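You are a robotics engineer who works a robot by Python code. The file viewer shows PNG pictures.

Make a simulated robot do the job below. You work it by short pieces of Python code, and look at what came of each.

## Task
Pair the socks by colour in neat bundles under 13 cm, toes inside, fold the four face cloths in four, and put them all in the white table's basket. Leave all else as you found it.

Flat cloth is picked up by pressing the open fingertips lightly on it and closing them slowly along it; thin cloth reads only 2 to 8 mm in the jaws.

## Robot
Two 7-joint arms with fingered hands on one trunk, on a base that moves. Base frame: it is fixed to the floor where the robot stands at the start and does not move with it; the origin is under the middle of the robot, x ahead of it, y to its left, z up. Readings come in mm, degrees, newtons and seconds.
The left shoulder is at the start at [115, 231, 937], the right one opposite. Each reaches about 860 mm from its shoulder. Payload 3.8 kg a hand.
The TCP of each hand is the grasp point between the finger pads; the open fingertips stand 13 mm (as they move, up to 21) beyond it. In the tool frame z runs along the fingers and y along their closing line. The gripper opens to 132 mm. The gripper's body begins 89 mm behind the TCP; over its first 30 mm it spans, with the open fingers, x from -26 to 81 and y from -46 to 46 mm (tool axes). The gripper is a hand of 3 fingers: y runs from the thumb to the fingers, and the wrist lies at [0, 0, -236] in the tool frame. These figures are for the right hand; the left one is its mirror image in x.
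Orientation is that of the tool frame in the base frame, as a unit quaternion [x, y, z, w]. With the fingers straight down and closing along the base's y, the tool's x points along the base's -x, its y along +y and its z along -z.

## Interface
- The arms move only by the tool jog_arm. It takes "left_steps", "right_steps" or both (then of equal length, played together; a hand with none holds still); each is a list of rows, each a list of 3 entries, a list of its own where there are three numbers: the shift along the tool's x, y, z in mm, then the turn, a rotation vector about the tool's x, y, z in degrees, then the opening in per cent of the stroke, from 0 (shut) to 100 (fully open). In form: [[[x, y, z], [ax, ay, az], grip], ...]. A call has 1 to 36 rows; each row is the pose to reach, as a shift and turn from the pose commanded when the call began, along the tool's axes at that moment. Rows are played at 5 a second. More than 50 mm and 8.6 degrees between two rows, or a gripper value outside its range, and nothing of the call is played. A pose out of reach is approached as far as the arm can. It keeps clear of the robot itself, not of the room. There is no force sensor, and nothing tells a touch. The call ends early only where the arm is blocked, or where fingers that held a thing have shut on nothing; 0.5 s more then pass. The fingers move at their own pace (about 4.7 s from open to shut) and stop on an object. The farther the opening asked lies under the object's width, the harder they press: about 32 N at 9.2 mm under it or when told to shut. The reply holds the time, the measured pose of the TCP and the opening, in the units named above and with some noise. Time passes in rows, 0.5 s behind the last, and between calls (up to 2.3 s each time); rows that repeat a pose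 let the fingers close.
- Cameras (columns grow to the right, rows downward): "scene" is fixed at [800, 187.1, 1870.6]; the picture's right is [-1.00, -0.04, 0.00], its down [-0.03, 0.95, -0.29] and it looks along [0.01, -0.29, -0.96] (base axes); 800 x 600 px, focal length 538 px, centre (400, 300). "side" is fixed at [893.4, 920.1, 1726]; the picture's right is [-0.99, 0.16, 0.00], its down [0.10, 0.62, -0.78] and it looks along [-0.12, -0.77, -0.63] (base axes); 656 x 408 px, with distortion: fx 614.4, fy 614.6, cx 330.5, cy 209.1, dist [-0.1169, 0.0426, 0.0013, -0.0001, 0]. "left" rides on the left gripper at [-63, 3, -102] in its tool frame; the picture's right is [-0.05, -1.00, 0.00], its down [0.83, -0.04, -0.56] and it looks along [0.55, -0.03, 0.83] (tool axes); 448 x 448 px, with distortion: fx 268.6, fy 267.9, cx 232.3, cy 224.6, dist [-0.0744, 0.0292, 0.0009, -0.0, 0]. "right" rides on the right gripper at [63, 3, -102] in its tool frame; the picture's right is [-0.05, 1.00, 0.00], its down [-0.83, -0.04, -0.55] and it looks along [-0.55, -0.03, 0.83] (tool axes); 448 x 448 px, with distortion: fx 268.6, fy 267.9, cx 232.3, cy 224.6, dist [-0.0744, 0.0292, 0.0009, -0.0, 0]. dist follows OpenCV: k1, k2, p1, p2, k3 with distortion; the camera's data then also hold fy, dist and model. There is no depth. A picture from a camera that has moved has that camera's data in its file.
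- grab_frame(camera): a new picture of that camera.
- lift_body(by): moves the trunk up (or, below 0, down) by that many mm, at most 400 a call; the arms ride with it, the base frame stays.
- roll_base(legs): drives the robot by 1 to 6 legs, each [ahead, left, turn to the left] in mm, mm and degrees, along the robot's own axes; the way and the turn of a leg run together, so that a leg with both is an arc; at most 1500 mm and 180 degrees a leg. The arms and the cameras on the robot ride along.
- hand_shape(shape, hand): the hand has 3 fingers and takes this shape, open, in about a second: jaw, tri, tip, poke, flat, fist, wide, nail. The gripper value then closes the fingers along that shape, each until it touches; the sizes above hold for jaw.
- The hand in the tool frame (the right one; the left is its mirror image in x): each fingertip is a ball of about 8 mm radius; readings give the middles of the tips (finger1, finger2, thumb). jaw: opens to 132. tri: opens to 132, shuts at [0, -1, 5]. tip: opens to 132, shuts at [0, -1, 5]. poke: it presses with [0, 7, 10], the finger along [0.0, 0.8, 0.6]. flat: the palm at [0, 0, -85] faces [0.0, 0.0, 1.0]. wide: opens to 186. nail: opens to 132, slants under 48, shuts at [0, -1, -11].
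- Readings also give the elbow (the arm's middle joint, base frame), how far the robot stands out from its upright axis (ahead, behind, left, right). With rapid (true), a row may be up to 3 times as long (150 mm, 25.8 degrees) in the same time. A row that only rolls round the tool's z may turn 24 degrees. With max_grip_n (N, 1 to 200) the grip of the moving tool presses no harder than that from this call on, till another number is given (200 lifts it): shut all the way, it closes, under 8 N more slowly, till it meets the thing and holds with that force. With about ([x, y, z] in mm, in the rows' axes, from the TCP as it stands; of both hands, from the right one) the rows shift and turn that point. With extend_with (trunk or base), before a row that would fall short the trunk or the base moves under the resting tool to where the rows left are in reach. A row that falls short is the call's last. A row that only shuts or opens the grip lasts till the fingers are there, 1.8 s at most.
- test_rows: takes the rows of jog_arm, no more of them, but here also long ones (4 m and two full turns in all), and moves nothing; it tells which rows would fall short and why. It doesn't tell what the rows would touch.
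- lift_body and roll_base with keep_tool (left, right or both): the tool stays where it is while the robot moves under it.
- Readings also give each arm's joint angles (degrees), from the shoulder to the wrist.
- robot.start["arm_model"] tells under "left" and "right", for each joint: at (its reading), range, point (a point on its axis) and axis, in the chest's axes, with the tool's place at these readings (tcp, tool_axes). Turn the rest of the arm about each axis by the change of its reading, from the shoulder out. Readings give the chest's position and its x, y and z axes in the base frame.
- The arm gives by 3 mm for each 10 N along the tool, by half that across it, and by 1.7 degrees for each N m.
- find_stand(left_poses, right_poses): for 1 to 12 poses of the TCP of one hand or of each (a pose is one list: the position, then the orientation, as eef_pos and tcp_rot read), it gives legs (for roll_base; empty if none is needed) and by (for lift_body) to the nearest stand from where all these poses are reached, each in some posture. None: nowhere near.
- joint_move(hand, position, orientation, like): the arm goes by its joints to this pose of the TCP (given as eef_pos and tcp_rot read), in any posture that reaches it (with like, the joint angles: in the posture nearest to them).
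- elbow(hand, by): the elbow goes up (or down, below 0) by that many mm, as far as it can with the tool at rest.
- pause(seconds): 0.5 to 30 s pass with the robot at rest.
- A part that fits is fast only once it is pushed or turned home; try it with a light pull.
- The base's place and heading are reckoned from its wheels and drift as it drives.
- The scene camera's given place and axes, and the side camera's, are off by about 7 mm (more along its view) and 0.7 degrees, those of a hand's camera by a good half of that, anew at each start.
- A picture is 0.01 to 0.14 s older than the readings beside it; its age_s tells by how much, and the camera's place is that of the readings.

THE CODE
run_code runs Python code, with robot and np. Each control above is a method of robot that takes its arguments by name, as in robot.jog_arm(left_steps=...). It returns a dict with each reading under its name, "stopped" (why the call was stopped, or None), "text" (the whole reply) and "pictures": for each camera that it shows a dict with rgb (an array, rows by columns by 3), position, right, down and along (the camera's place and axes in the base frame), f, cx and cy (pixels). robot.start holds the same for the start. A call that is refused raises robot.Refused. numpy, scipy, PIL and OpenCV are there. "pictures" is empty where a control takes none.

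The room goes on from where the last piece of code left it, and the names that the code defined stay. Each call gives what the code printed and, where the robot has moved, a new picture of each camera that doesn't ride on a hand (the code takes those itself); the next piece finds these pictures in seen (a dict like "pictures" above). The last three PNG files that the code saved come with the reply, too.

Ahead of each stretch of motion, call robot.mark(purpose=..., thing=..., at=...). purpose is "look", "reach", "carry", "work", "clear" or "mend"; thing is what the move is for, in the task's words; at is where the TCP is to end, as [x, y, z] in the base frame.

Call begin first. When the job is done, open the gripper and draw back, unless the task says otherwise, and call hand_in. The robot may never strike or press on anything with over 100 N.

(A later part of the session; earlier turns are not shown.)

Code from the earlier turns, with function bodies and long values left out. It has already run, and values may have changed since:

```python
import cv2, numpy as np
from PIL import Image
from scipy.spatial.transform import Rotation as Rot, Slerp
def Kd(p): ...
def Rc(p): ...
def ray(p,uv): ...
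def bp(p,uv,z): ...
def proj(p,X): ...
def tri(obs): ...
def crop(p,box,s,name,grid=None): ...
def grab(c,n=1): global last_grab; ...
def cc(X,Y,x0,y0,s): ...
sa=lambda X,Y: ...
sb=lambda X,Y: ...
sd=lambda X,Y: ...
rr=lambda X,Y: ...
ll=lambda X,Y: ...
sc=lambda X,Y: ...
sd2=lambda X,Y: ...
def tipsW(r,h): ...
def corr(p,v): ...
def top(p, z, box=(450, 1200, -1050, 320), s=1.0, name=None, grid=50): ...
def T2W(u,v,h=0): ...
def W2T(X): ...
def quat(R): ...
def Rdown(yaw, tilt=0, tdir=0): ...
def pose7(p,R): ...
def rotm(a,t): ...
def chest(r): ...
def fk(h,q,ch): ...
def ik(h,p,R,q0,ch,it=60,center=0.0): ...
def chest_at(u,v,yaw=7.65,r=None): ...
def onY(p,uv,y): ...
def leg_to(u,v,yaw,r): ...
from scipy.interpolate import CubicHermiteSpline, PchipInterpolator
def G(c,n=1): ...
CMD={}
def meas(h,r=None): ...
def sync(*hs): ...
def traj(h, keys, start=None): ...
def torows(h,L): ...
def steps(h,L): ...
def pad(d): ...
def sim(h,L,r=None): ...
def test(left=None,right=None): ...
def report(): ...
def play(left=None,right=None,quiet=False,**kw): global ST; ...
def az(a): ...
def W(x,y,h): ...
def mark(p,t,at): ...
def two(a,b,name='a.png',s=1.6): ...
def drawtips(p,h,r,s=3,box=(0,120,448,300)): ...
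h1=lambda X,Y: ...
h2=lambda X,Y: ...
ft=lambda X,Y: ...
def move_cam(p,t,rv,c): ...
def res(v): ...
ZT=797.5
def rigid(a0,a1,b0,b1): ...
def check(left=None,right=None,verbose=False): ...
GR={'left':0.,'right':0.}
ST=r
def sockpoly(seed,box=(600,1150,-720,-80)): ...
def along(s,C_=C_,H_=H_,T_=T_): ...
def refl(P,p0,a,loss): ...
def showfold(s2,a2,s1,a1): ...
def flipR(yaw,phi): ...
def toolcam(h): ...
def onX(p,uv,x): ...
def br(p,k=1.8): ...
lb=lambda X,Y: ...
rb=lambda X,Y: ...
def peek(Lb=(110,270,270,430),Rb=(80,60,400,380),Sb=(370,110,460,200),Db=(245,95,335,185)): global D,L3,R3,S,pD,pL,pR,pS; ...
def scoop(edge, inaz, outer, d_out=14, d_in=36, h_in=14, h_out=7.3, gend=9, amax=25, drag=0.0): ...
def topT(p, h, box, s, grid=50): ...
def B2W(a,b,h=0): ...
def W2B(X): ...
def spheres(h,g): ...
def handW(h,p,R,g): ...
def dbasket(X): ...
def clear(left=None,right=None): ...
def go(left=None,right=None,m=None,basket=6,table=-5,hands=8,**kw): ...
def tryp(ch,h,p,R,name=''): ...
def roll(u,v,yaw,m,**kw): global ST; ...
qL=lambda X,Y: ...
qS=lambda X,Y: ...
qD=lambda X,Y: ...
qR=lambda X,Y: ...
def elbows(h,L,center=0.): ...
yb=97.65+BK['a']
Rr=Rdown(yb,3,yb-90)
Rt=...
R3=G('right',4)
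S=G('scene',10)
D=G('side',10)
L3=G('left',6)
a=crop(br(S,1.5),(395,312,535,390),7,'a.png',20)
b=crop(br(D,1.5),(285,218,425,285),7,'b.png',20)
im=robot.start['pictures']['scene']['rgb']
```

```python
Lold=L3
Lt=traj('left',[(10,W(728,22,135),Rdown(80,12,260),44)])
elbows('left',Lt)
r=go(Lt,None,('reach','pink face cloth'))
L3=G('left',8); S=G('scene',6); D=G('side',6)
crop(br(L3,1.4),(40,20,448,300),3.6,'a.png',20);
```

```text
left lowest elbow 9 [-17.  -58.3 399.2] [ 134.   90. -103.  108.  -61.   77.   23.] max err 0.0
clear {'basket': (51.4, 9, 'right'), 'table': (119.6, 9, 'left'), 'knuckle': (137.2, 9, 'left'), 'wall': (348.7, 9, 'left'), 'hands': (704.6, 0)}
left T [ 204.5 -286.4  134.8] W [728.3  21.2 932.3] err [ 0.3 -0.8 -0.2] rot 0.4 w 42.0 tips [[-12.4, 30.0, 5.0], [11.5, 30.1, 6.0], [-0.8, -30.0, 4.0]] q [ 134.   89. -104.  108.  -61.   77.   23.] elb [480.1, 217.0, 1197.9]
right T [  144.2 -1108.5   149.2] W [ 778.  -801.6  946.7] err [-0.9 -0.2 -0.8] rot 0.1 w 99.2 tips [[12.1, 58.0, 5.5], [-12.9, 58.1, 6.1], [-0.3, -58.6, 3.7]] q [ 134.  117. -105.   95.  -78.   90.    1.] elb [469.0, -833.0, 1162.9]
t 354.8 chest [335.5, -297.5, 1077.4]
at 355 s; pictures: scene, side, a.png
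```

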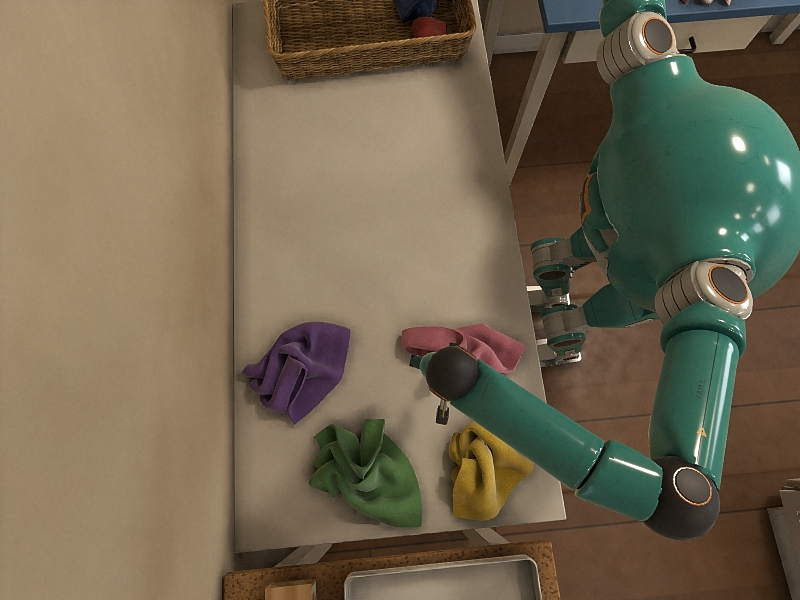

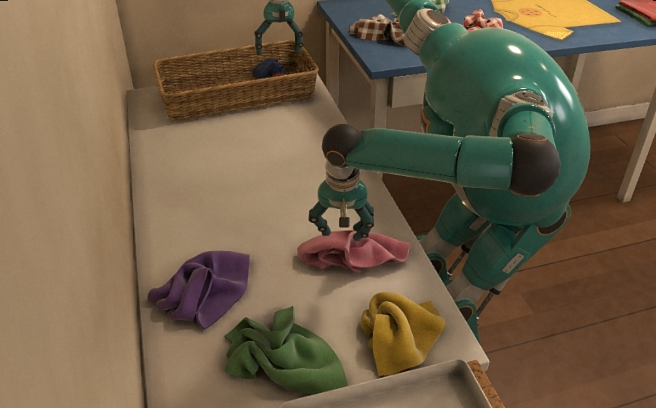

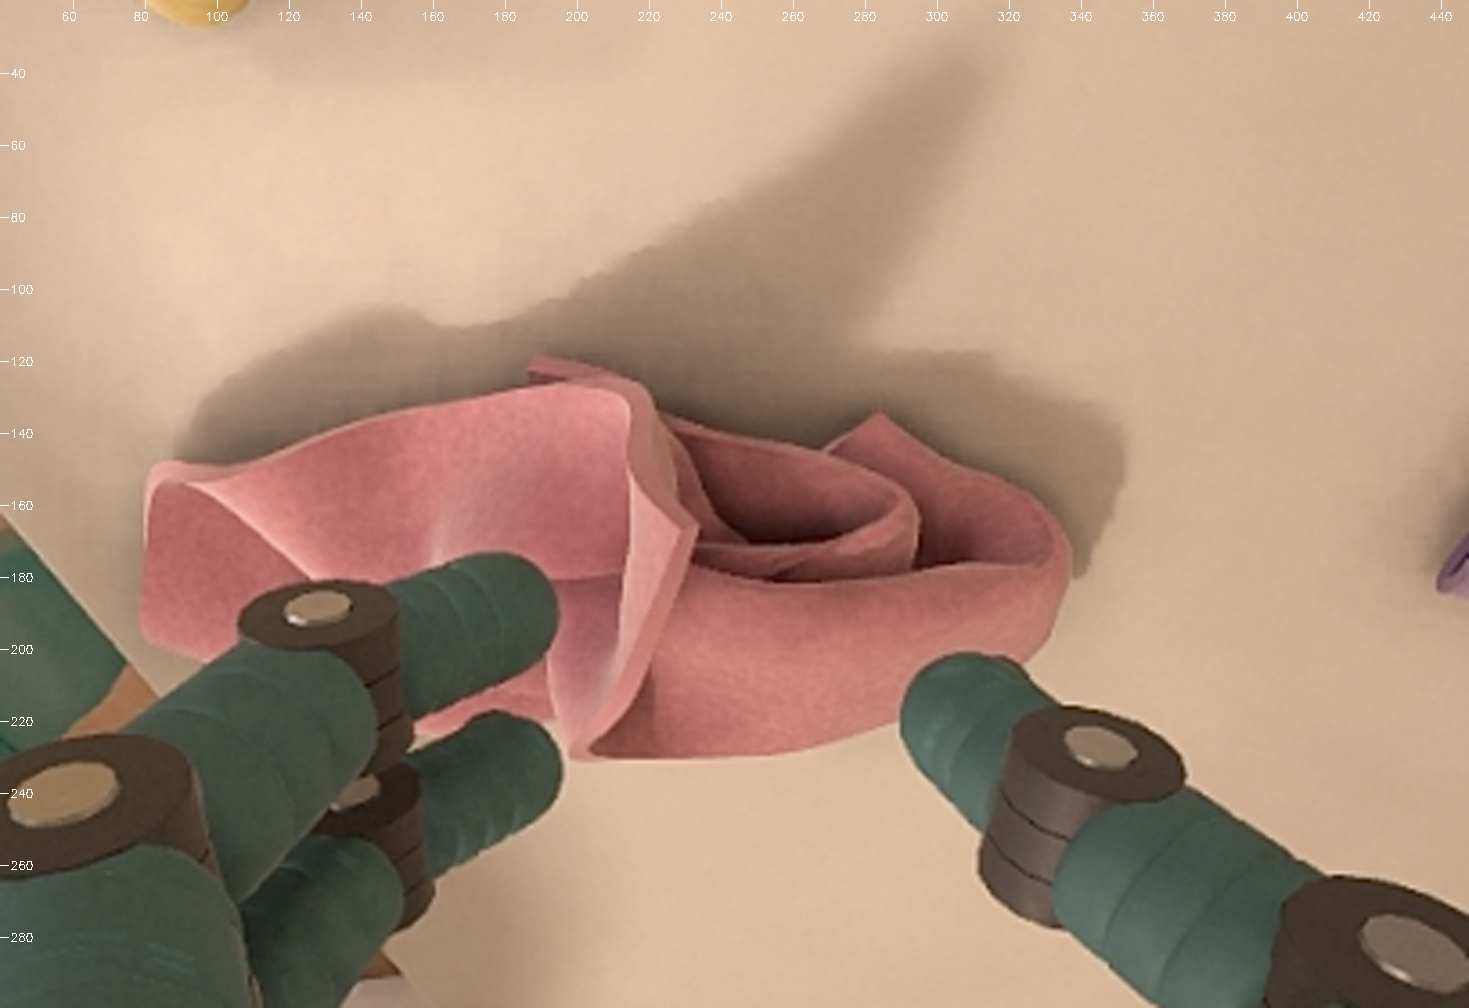

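```python
print(ST['time_s'])
im=crop(br(L3,1.4),(170,105,270,240),7,'a.png',10)
def T3(nm,*obs):
    X,e=tri(list(obs)); print(nm,X[:2].round(),'h',round(X[2]-ZT),e); return X
T3('corner',(L3,(232,165)),(Lold,(218,71)))
T3('corner+side',(L3,(232,165)),(Lold,(218,71)),(D,(345,246)))
T3('curl',(L3,(201,229)),(Lold,(293,119)))
T3('hem kink',(L3,(214,140)),(Lold,(211,85)))
T3('C1',(L3,(284,135)),(Lold,(243,20)))
T3('C2',(L3,(187,120)),(Lold,(210,78)));
```

```text
354.8
corner [723.  20.] h 86 [0.2, 0.2]
corner+side [721.  21.] h 89 [2.1, 2.5, 4.3]
curl [691. -42.] h 76 [0.2, 0.2]
hem kink [712.  25.] h 62 [0.1, 0.1]
C1 [762.  -3.] h 14 [0.8, 0.8]
C2 [705.  30.] h 47 [11.5, 11.5]
at 355 s; pictures: a.png
```

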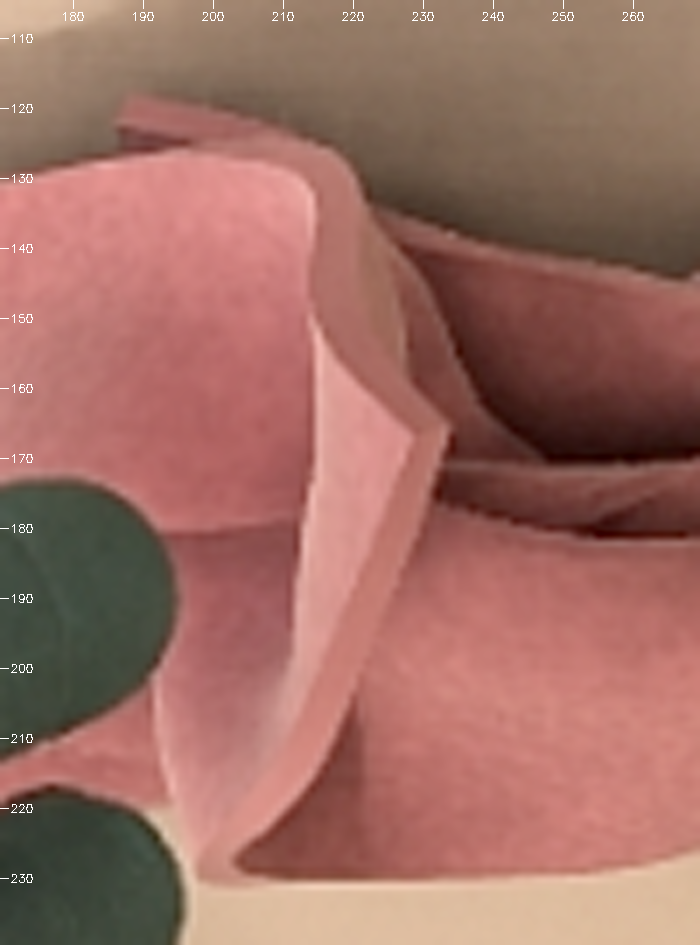

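```python
Rg=Rdown(66)
Lt=traj('left',[(3,W(713,7,104),Rg,30),(3,W(712,6,73),Rg,30)])
r=go(Lt,None,('reach','pink face cloth'))
La=G('left',2)
Lt=traj('left',[(6,None,None,0),(2,None,None,0)])
r=go(Lt,None,None)
L3=G('left',2); two({'rgb':br(La,1.4)},{'rgb':br(L3,1.4)},'a.png')
ch=chest(ST)
for ln in (0,20,35,50):
    tryp(ch,'left',W(800,-200,430),Rdown(98,ln,8),'lean%d'%ln)
```

```text
clear {'basket': (51.4, 5, 'right'), 'table': (60.0, 5, 'left'), 'knuckle': (78.0, 5, 'left'), 'wall': (357.7, 0, 'left'), 'hands': (703.6, 2)}
left T [ 186.9 -299.3   72.9] W [712.6   6.  870.4] err [ 0.6  0.  -0.1] rot 0.2 w 29.4 tips [[-11.7, 22.4, 5.9], [12.1, 22.0, 5.5], [0.1, -23.8, 3.8]] q [ 130.   84. -105.  119.  -78.   72.   26.] elb [506.0, 206.0, 1190.0]
right T [  144.3 -1108.4   149.6] W [ 778.1 -801.5  947.1] err [-0.8 -0.1 -0.4] rot 0.1 w 99.2 tips [[12.1, 58.0, 5.5], [-12.9, 58.1, 6.1], [-0.3, -58.6, 3.7]] q [ 134.  117. -105.   95.  -78.   90.    1.] elb [469.0, -833.0, 1162.9]
t 356.3 chest [335.5, -297.4, 1077.4]
clear {'basket': (51.4, 7, 'right'), 'table': (60.0, 0, 'left'), 'knuckle': (78.0, 0, 'left'), 'wall': (379.9, 0, 'left'), 'hands': (704.4, 0)}
left T [ 186.7 -299.2   73. ] W [712.4   6.1 870.5] err [0.4 0.1 0. ] rot 0.2 w 8.4 tips [[-11.7, 6.5, 3.3], [12.0, 7.4, 3.2], [0.8, -4.7, -0.2]] q [ 130.   84. -105.  119.  -78.   72.   26.] elb [505.9, 207.1, 1190.2]
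right T [  144.3 -1108.4   149.5] W [ 778.1 -801.5  947. ] err [-0.8 -0.1 -0.5] rot 0.1 w 99.2 tips [[12.1, 58.0, 5.5], [-12.9, 58.1, 6.1], [-0.3, -58.6, 3.7]] q [ 134.  117. -105.   95.  -78.   90.    1.] elb [469.0, -833.0, 1162.9]
t 358.8 chest [335.5, -297.4, 1077.4]
   lean0         left   err    0 q [160.  35. -95.  44. -51. 115.  47.] elbow h 524
   lean20        left   err    0 q [157.  47. -80.  74. -70. 104.  64.] elbow h 521
   lean35        left   err    0 q [155.  52. -75.  90. -83. 100.  73.] elbow h 513
   lean50        left   err    0 q [153.  55. -73. 105. -97.  98.  83.] elbow h 506
at 359 s; pictures: scene, side, a.png
```

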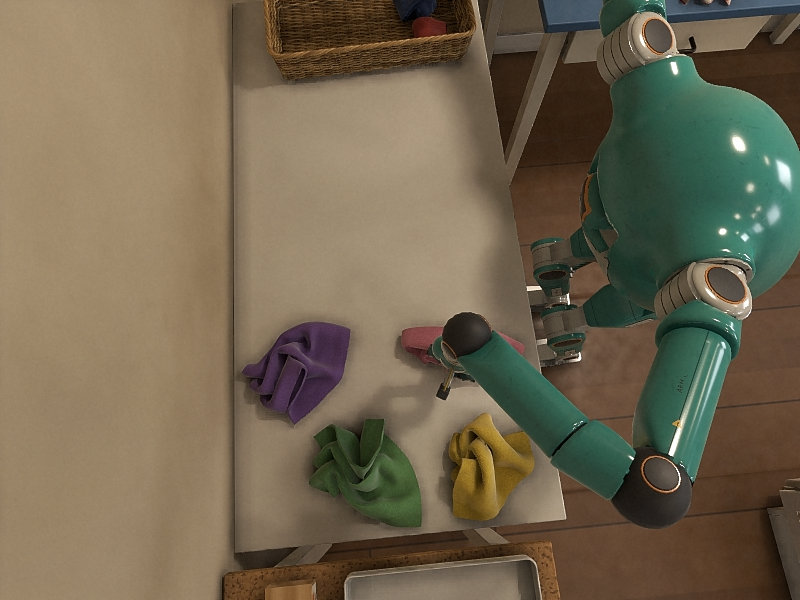

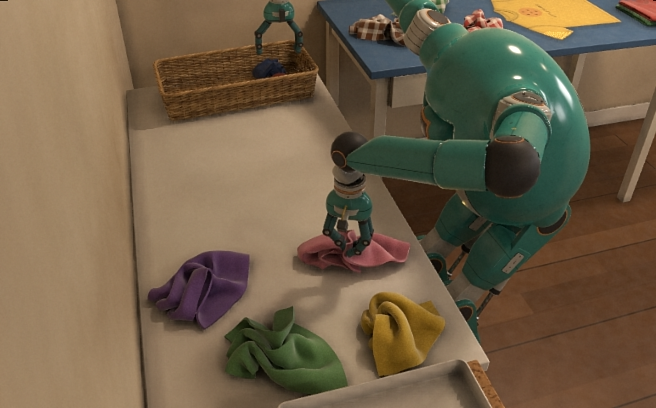

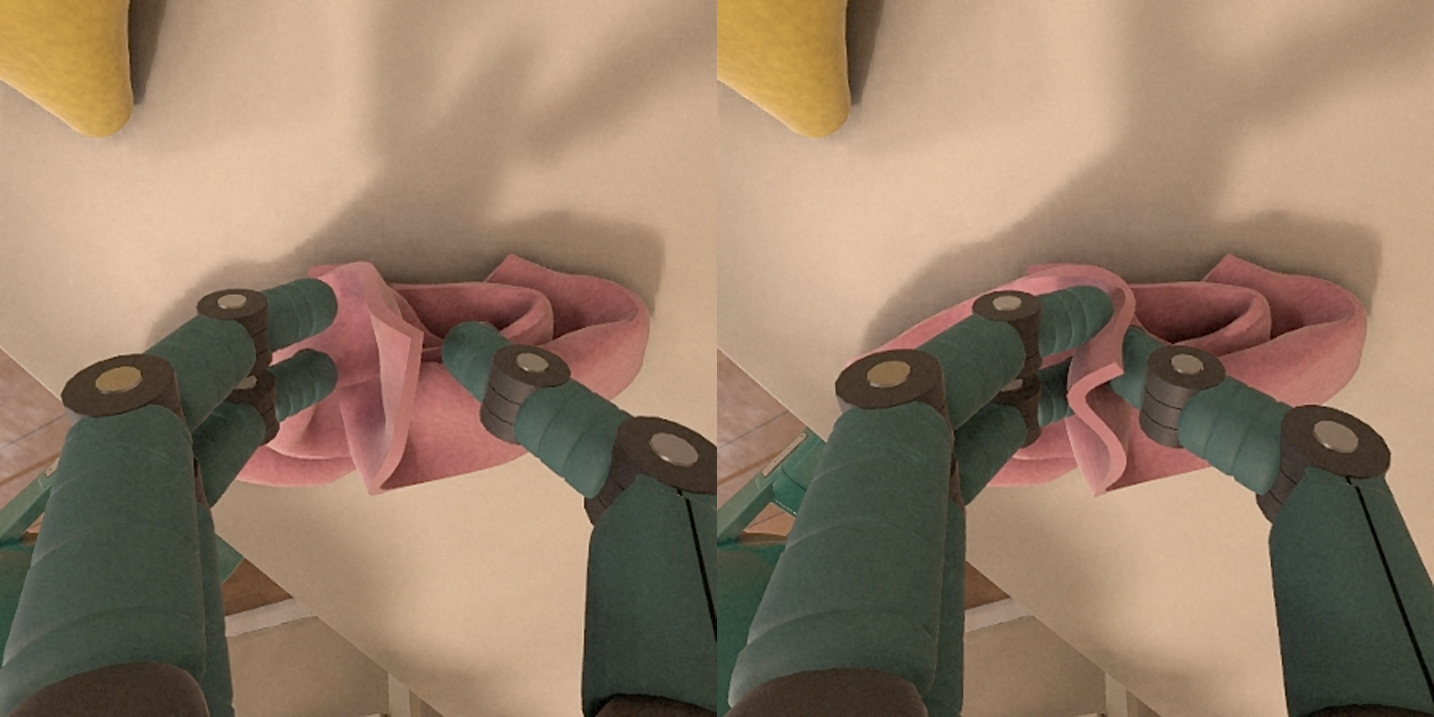

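```python
Lt=traj('left',[(5,W(725,-25,190),Rdown(76,6,8),0),(8,W(780,-170,390),Rdown(94,22,8),0),(3,W(790,-215,425),Rdown(98,25,8),0)])
Rt=traj('right',[(6,W(785,-680,175),Rdown(99,22,98),70),(7,W(790,-520,180),Rdown(98,55,98),56)])
elbows('left',Lt); elbows('right',Rt)
r=go(Lt,Rt,('carry','pink face cloth','left'))
def look(n=3,Sb=(330,130,530,380),Db=(220,20,420,270)):
    global L3,R3,S,D,pS,pD,pL,pR
    L3=G('left',n);R3=G('right',n);S=G('scene',n);D=G('side',n)
    a=crop(br(L3,1.3),(0,0,448,448),1.75,'a.png',40); b=crop(br(R3,1.3),(0,0,448,448),1.75,'a.png',40); Image.fromarray(np.hstack([a,b])).save('a.png')
    H=800
    a=crop(br(S,1.3),Sb,H/(Sb[3]-Sb[1]),'b.png',20); b=crop(br(D,1.3),Db,H/(Db[3]-Db[1]),'b.png',20); Image.fromarray(np.hstack([a[:H-1],b[:H-1]])).save('b.png')
look()
```

```text
left lowest elbow 0 [  5.7 -73.  398.2] [ 132.   85. -105.  120.  -77.   74.   29.] max err 0.0
right lowest elbow 0 [ -160.4 -1097.6   366.8] [ 135.  116. -106.   93.  -74.   90.    1.] max err 0.0
clear {'basket': (51.6, 1, 'right'), 'table': (75.5, 0, 'left'), 'knuckle': (93.2, 0, 'left'), 'wall': (353.8, 14, 'left'), 'hands': (352.2, 15)}
left T [ 233.  -529.   424.6] W [ 788.9 -215.5 1222.1] err [-1.1 -0.5 -0.4] rot 0.2 w 7.6 tips [[-12.0, 6.4, 3.0], [12.0, 7.4, 3.2], [0.8, -4.7, -0.2]] q [161.  48. -85.  82. -70.  98.  68.] elb [557.1, 17.8, 1331.9]
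right T [ 193.7 -831.1  179.9] W [ 790.1 -520.1  977.4] err [ 0.1 -0.1 -0.1] rot 0.1 w 56.2 tips [[11.5, 35.9, 4.9], [-12.2, 36.0, 4.9], [0.0, -37.3, 3.2]] q [ 131.  103. -114.   99.  -18.   69.   -2.] elb [539.9, -807.0, 1176.0]
t 362.4 chest [335.4, -297.4, 1077.7]
at 364 s; pictures: scene, side, a.png, b.png
```

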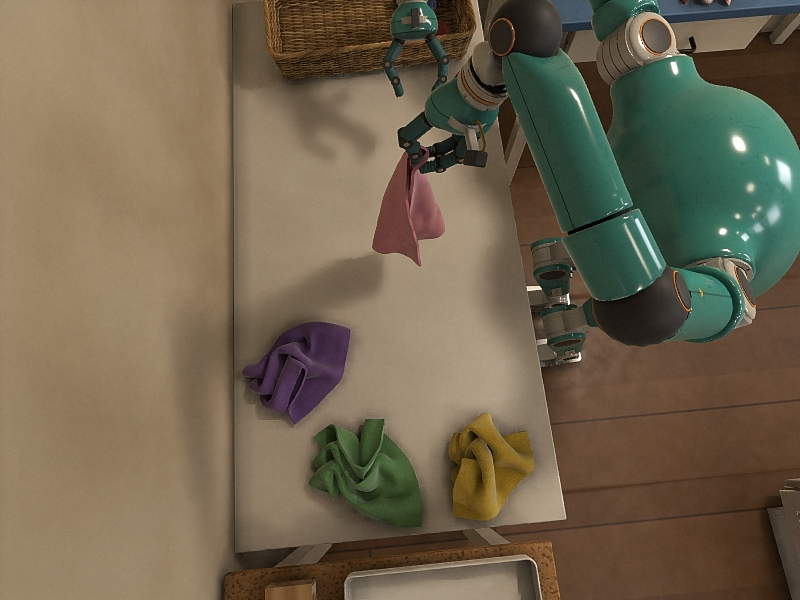

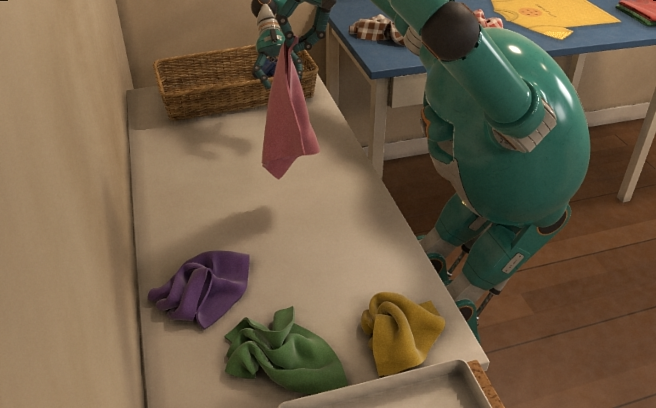

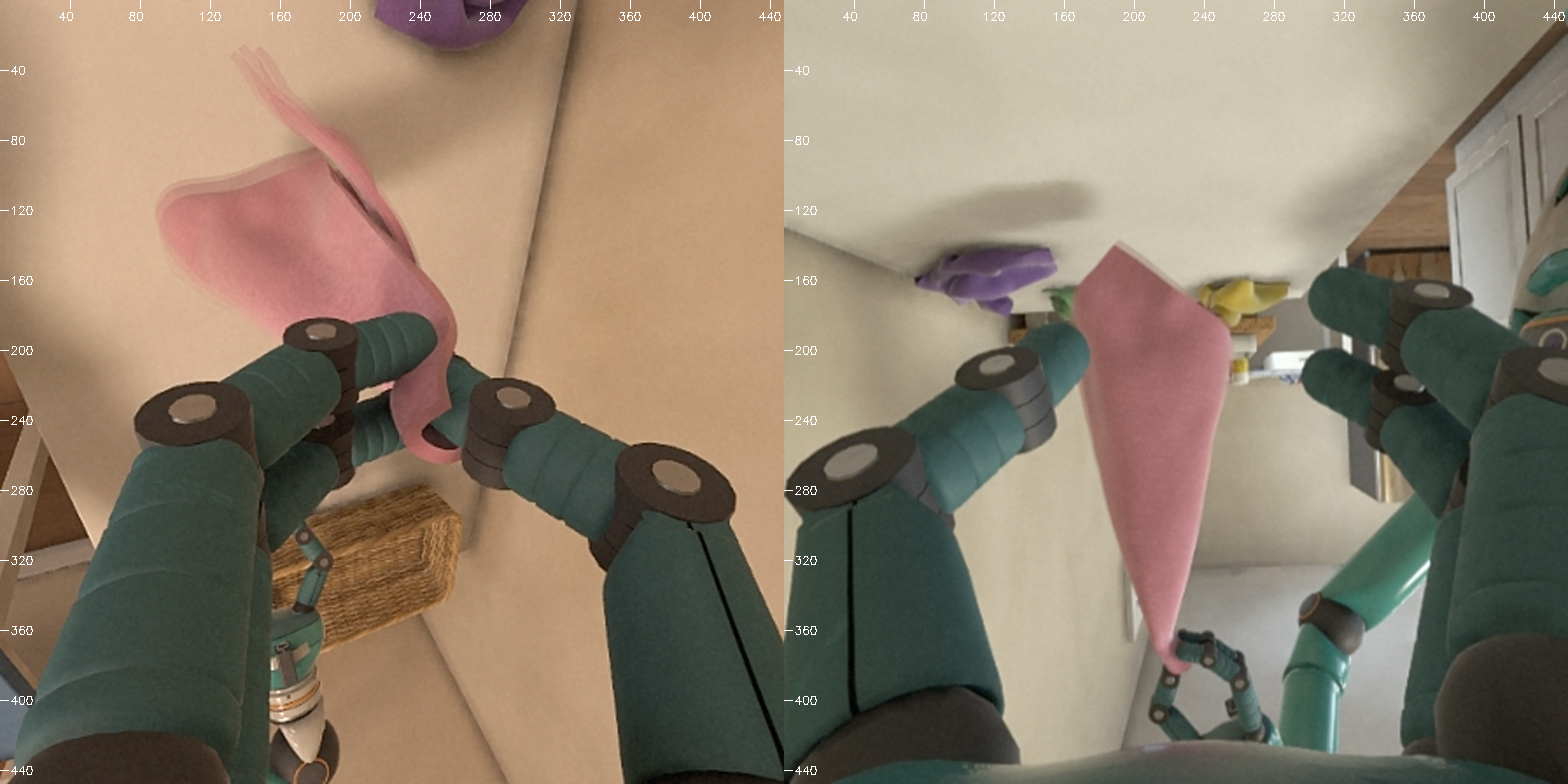

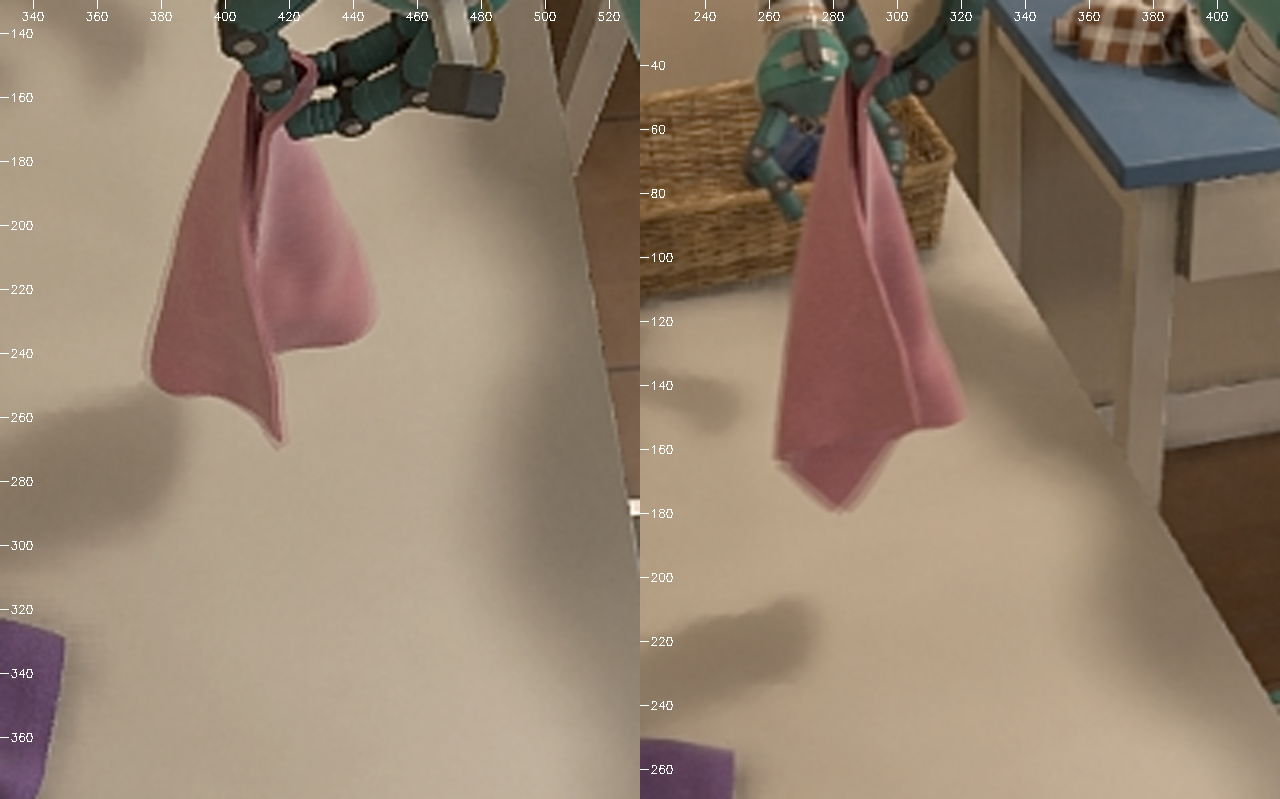

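```python
look(1)
A_=CMD['left'][0]
B_=T3('B',(S,(417,268)),(D,(307,152)),(L3,(140,30)))
C_=T3('low',(D,(282,179)),(R3,(191,139)))
print(np.linalg.norm(B_-A_),np.linalg.norm(C_-A_))
```

```text
B [ 777. -135.] h 216 [7.5, 5.3, 3.7]
low [ 818. -263.] h 62 [0.5, 0.5]
224.23922627000692 367.68671713070364
at 367 s; pictures: a.png, b.png
```

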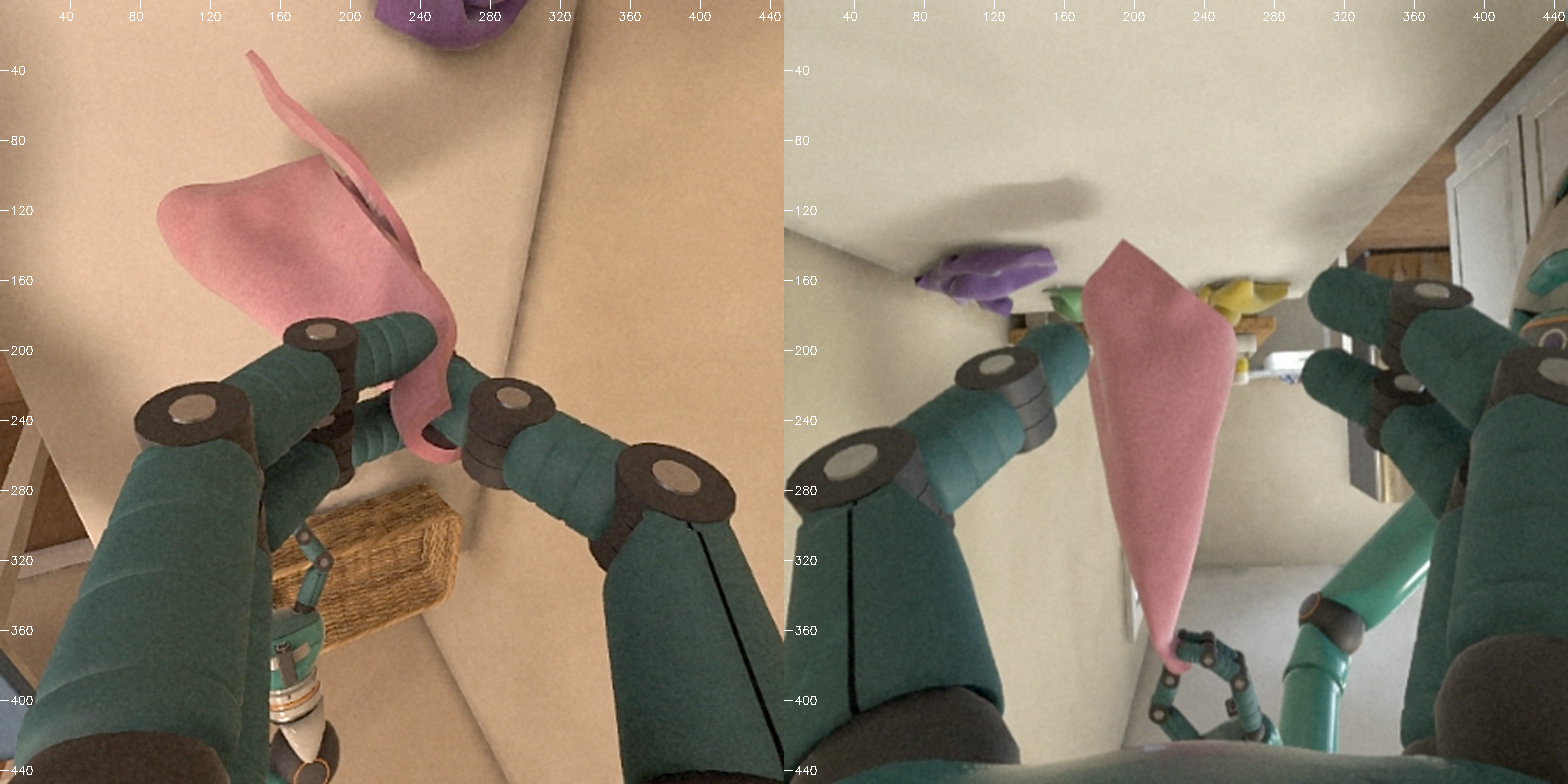

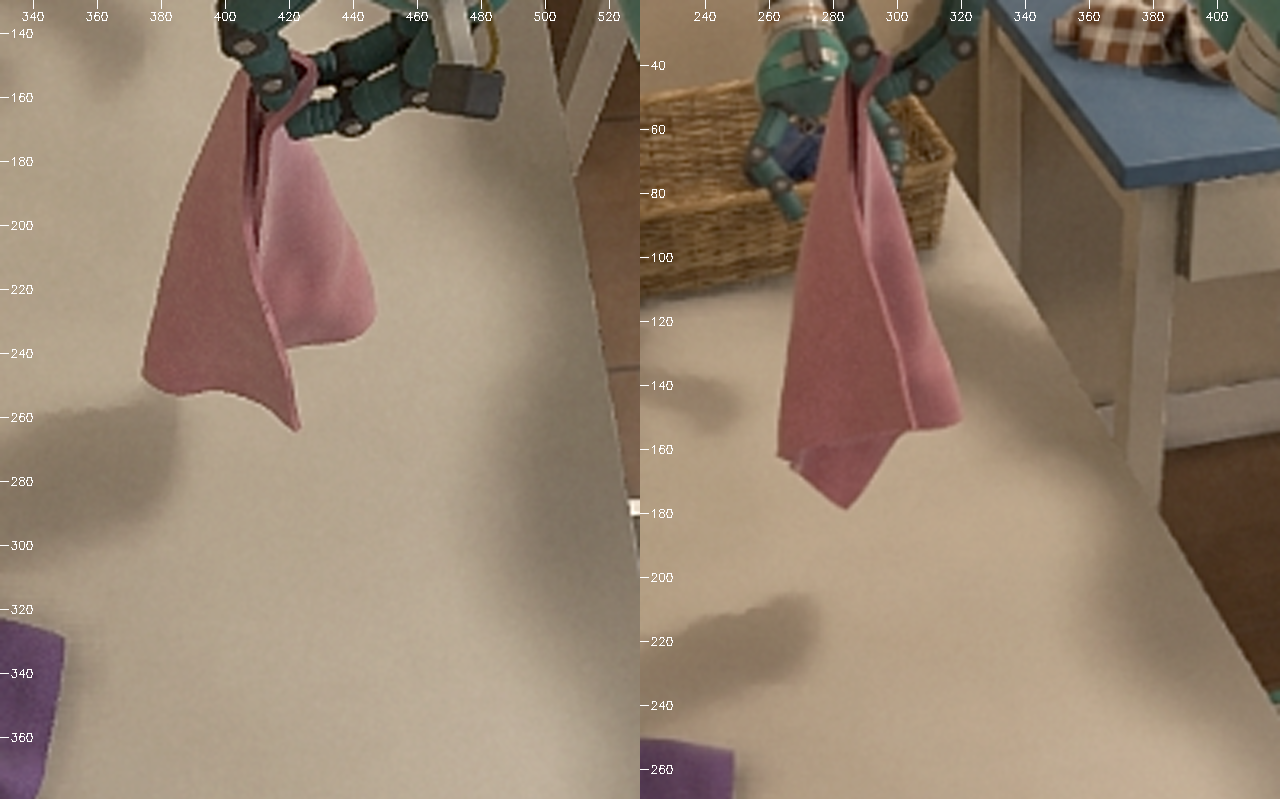

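```python
B_=T3('B',(S,(422.5,263.5)),(D,(305,153.5)),(L3,(143,29)))
F_=T3('ruffle',(S,(374.5,247)),(D,(263,162.5)))
ch=chest(ST)
print('shoulders',[fk(h,np.array(ST[h+'_joint angles']),ch)[-1][0].round() if False else ik(h,*CMD[h],np.array(ST[h+'_joint angles']),ch,it=2)[2][0].round() for h in ('left','right')])
for ax in [(850,-250),(870,-230),(880,-280)]:
    tryp(ch,'left',W(ax[0],ax[1],420),Rdown(183,28,8),str(ax))
    tryp(ch,'right',W(ax[0]-64,ax[1]-2,216),Rdown(41,60,41),str(ax))
    tryp(ch,'right',W(ax[0]-64-50,ax[1]-2-45,250),Rdown(41,60,41),'pre')
```

```text
B [ 776. -138.] h 215 [2.8, 1.1, 2.5]
ruffle [ 862. -187.] h 166 [1.1, 1.1]
shoulders [array([ 332., -123., 1069.]), array([ 375., -468., 1069.])]
   (850, -250)   left   err    0 q [157.  38. -83.  67. -78.  97. 149.] elbow h 517
   (850, -250)   right  err    0 q [ 146.   67. -108.  141. -145.   52. -169.] elbow h 458
   pre           right  err   23 q [  81.   33.  -10.  144. -129.  115.  134.] elbow h 142
   (870, -230)   left   err    0 q [155.  39. -83.  64. -79.  97. 144.] elbow h 511
   (870, -230)   right  err    0 q [ 148.   63. -110.  135. -145.   49. -168.] elbow h 465
   pre           right  err   11 q [ 130.   75.  -78.  144. -125.   62.  172.] elbow h 408
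   (880, -280)   left   err    0 q [156.  29. -84.  52. -79.  97. 143.] elbow h 508
   (880, -280)   right  err    0 q [ 150.   73. -116.  138. -147.   43. -172.] elbow h 459
   pre           right  err   10 q [  74.   30.   -1.  144. -131.  115.  122.] elbow h 108
at 367 s; pictures: none, as the robot has not moved
```

```python
Lt=traj('left',[(16,W(860,-235,420),Rdown(185,28,8),0)])
Rpre=Rdown(237,60,57)
ppre=W(782,-245,215)-70*Rpre[:,2]
Rt=traj('right',[(9,W(775,-450,230),Rdown(168,50,80),50),(10,ppre,Rpre,50)])
elbows('left',Lt); elbows('right',Rt)
for p,R,g in Rt[::3]+[Rt[-1]]: pass
r=go(Lt,Rt,('reach','pink face cloth'))
look(1,Sb=(300,100,500,350),Db=(190,0,390,250))
```

```text
left lowest elbow 12 [  40.6 -309.5  535. ] [162.  41. -94.  68. -70.  91. 131.] max err 0.0
right lowest elbow 0 [  -95.8 -1082.8   379.1] [ 132.  103. -113.  101.  -20.   67.   -7.] max err 0.1
clear {'basket': (103.9, 0, 'right'), 'table': (158.6, 0, 'right'), 'knuckle': (167.5, 0, 'right'), 'wall': (296.5, 15, 'left'), 'hands': (123.2, 18)}
Traceback (most recent call last):
  File "code140", line 7, in <module>
    r=go(Lt,Rt,('reach','pink face cloth'))
  File "code44", line 44, in go
    return play(left,right,**kw)
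  File "code13", line 55, in play
    a,b=steps(h,d[h]); assert a<=49.9*lim and b<=8.55*lim,(h,a,b)
                              ^^^^^^^^^^^^^^^^^^^^^^^^^^^
AssertionError: ('right', np.float64(20.14101958530851), np.float64(8.690622904197829))
at 368 s; pictures: scene, side
```

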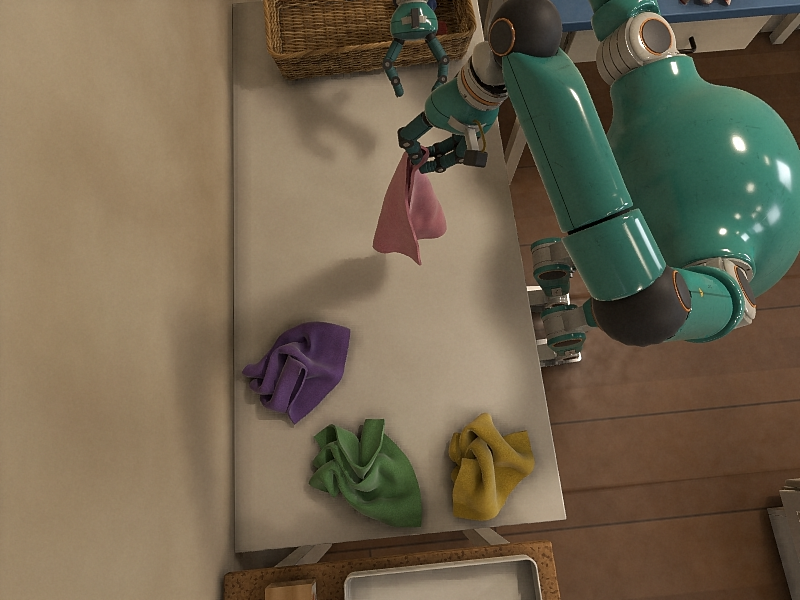

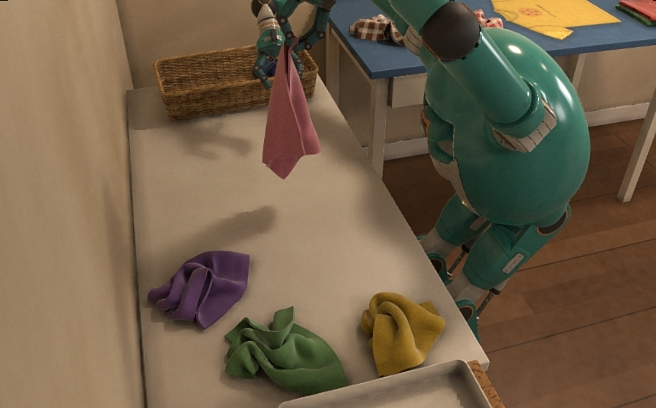

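```python
def resamp(h,L,m):
    n=len(L); P=[CMD[h]+(GR[h],)]+list(L); t=np.arange(n+1); tt=np.linspace(0,n,m+1)[1:]
    pos=PchipInterpolator(t,np.array([p[0] for p in P]))(tt); rot=Slerp(t,Rot.from_matrix(np.array([p[1] for p in P])))(tt).as_matrix(); g=np.interp(tt,t,[p[2] for p in P])
    return [(pos[i],rot[i],float(g[i])) for i in range(m)]
def fit(left,right):
    d,n=pad({h:v for h,v in (('left',left),('right',right)) if v}); m=n; e=d
    while True:
        if all(steps(h,e[h])[0]<=49.5 and steps(h,e[h])[1]<=8.5 for h in e): break
        m+=1; e={h:resamp(h,d[h],m) for h in d}
    if m>n: print('resampled',n,'->',m)
    return e.get('left'),e.get('right')
_go=go
def go(left=None,right=None,m=None,**kw):
    left,right=fit(left,right); return _go(left,right,m,**kw)
r=go(Lt,Rt,('reach','pink face cloth'))
look(1,Sb=(300,100,500,350),Db=(190,0,390,250))
```

```text
resampled 19 -> 20
clear {'basket': (103.4, 0, 'right'), 'table': (158.5, 0, 'right'), 'knuckle': (167.6, 0, 'right'), 'wall': (296.5, 16, 'left'), 'hands': (123.2, 19)}
left T [ 300.6 -558.5  419.5] W [ 859.8 -235.7 1217. ] err [-0.2 -0.7 -0.5] rot 0.3 w 7.2 tips [[-12.3, 5.6, 2.1], [12.0, 7.4, 3.2], [-0.5, -4.1, -0.7]] q [160.  40. -91.  67. -73.  93. 148.] elb [576.9, -28.2, 1324.9]
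right T [ 182.7 -603.8  250. ] W [ 749.  -296.3 1047.5] err [ 0.  -0.5  0. ] rot 0.2 w 49.8 tips [[11.8, 32.8, 4.9], [-12.6, 32.7, 5.6], [-0.2, -33.0, 3.1]] q [ 165.   86. -127.  144. -133.   24.  -13.] elb [573.0, -742.0, 1266.8]
t 373.2 chest [335.4, -297.6, 1077.7]
at 374 s; pictures: scene, side, a.png, b.png
```

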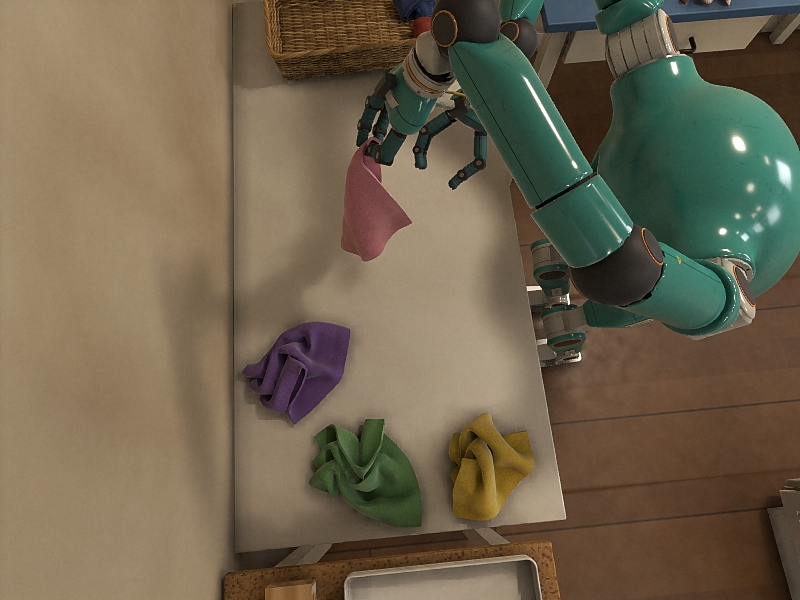

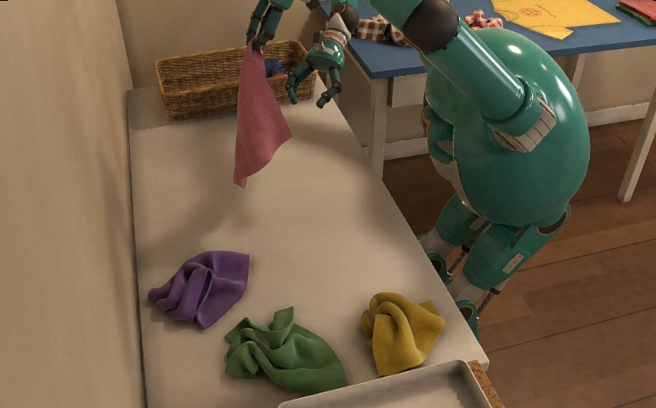

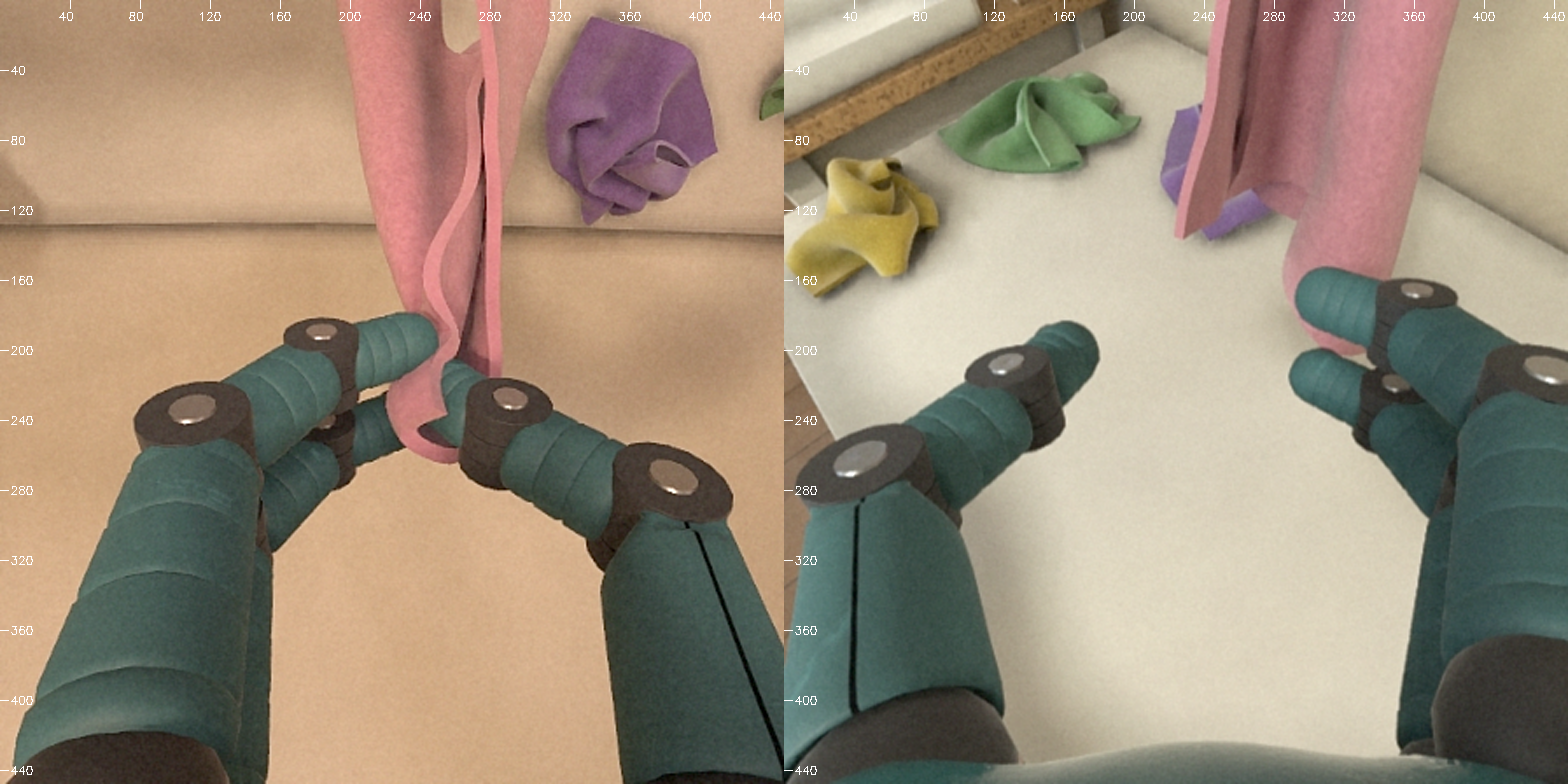

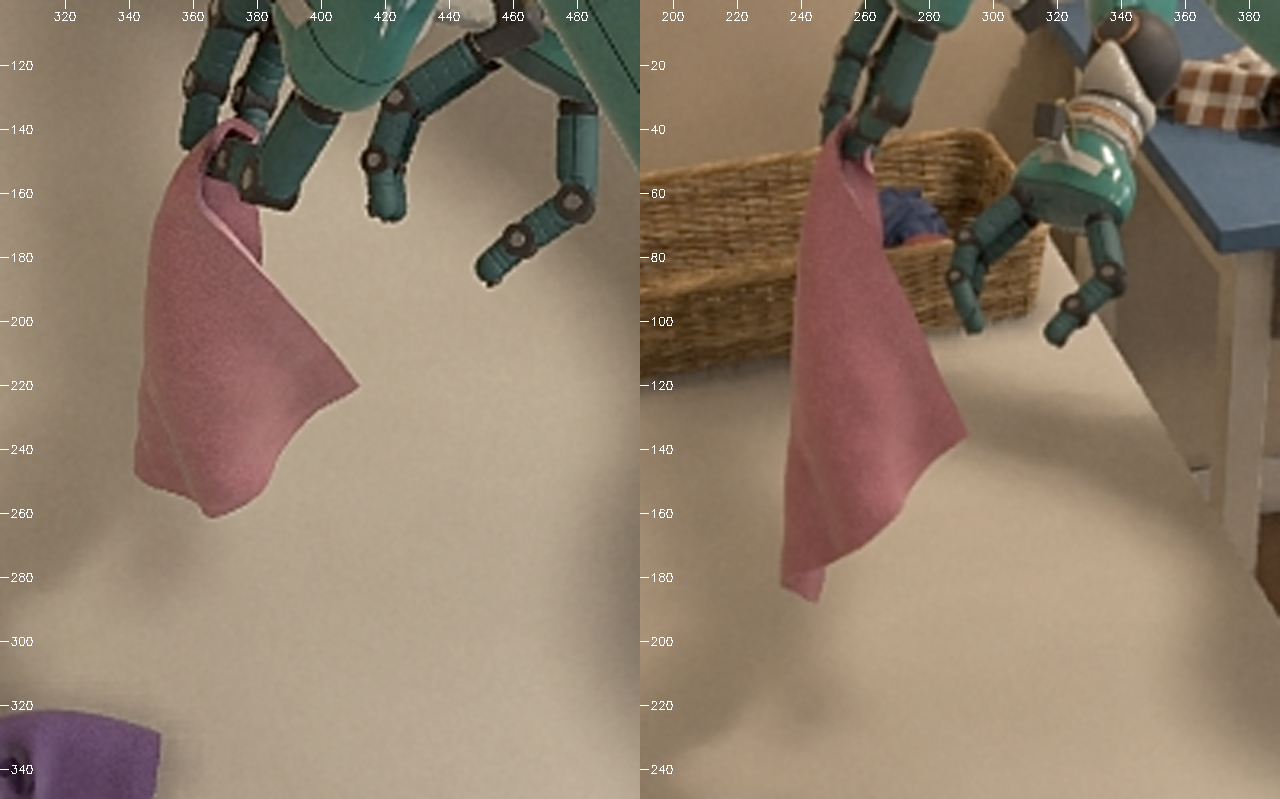

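```python
B_=T3('B',(S,(411.5,220)),(D,(292,135)),(R3,(227,135)))
T3('B2',(S,(411.5,220)),(R3,(227,135)))
P1=T3('on BC',(S,(392,231)),(D,(278,148)))
P2=T3('on BA',(S,(390,193)),(D,(277,104)))
e1=(P1-B_)/np.linalg.norm(P1-B_); e2=(P2-B_)/np.linalg.norm(P2-B_); nn=np.cross(e1,e2)
print(e1.round(2),e2.round(2),nn.round(2),np.degrees(np.arccos(e1@e2)))
print(CMD['right'][1].T.round(2))
# how much does it still sway?
for i in range(4):
    q=G('right',1); m=(q['rgb'][100:170,200:250].astype(int)); k=(m[...,0]-m[...,1]>35); ys,xs=np.nonzero(k); j=ys.argmax(); print(xs[j]+200,ys[j]+100,end=' | ')
```

```text
B [ 793. -224.] h 206 [1.7, 1.3, 2.9]
B2 [ 793. -224.] h 206 [2.3, 2.3]
on BC [ 828. -211.] h 184 [1.1, 1.1]
on BA [ 827. -236.] h 281 [4.7, 4.7]
[ 0.8  0.3 -0.5] [ 0.4 -0.1  0.9] [ 0.2 -0.9 -0.2] 99.19665388026289
[[ 0.3  0.4  0.9]
 [ 0.8 -0.5 -0. ]
 [ 0.5  0.7 -0.5]]
228 136 | 228 136 | 228 136 | 228 136 |
at 375 s; pictures: none, as the robot has not moved
```

```python
Rg=Rdown(222,60,42)
pg=W(811,-216,214)-5*Rg[:,2]
Rt=traj('right',[(3,pg-40*Rg[:,2],Rg,38),(3,pg,Rg,36)])
elbows('right',Rt)
r=go(None,Rt,('reach','pink face cloth'))
look(1,Sb=(320,130,480,290),Db=(210,40,370,200))
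```

```text
right lowest elbow 0 [  -24.9 -1000.5   475.4] [ 160.   80. -120.  144. -139.   33.   -2.] max err 0.0
clear {'basket': (357.7, 0, 'right'), 'table': (195.6, 5, 'right'), 'knuckle': (204.1, 5, 'right'), 'wall': (296.5, 0, 'left'), 'hands': (94.3, 5)}
left T [ 300.6 -558.4  419.7] W [ 859.8 -235.6 1217.2] err [-0.2 -0.6 -0.3] rot 0.3 w 7.2 tips [[-12.3, 5.6, 2.1], [12.0, 7.4, 3.2], [-0.5, -4.1, -0.7]] q [160.  40. -91.  67. -73.  92. 148.] elb [577.0, -26.9, 1325.8]
right T [ 251.  -534.9  216.6] W [ 807.5 -218.9 1014.1] err [-0.3 -0.   0.1] rot 0.3 w 36.4 tips [[12.6, 26.4, 5.2], [-11.4, 26.0, 5.4], [0.3, -28.6, 3.8]] q [ 145.   62. -107.  133. -143.   50.   10.] elb [669.2, -628.0, 1255.0]
t 376.6 chest [335.0, -297.5, 1078.0]
at 377 s; pictures: scene, side, a.png, b.png
```

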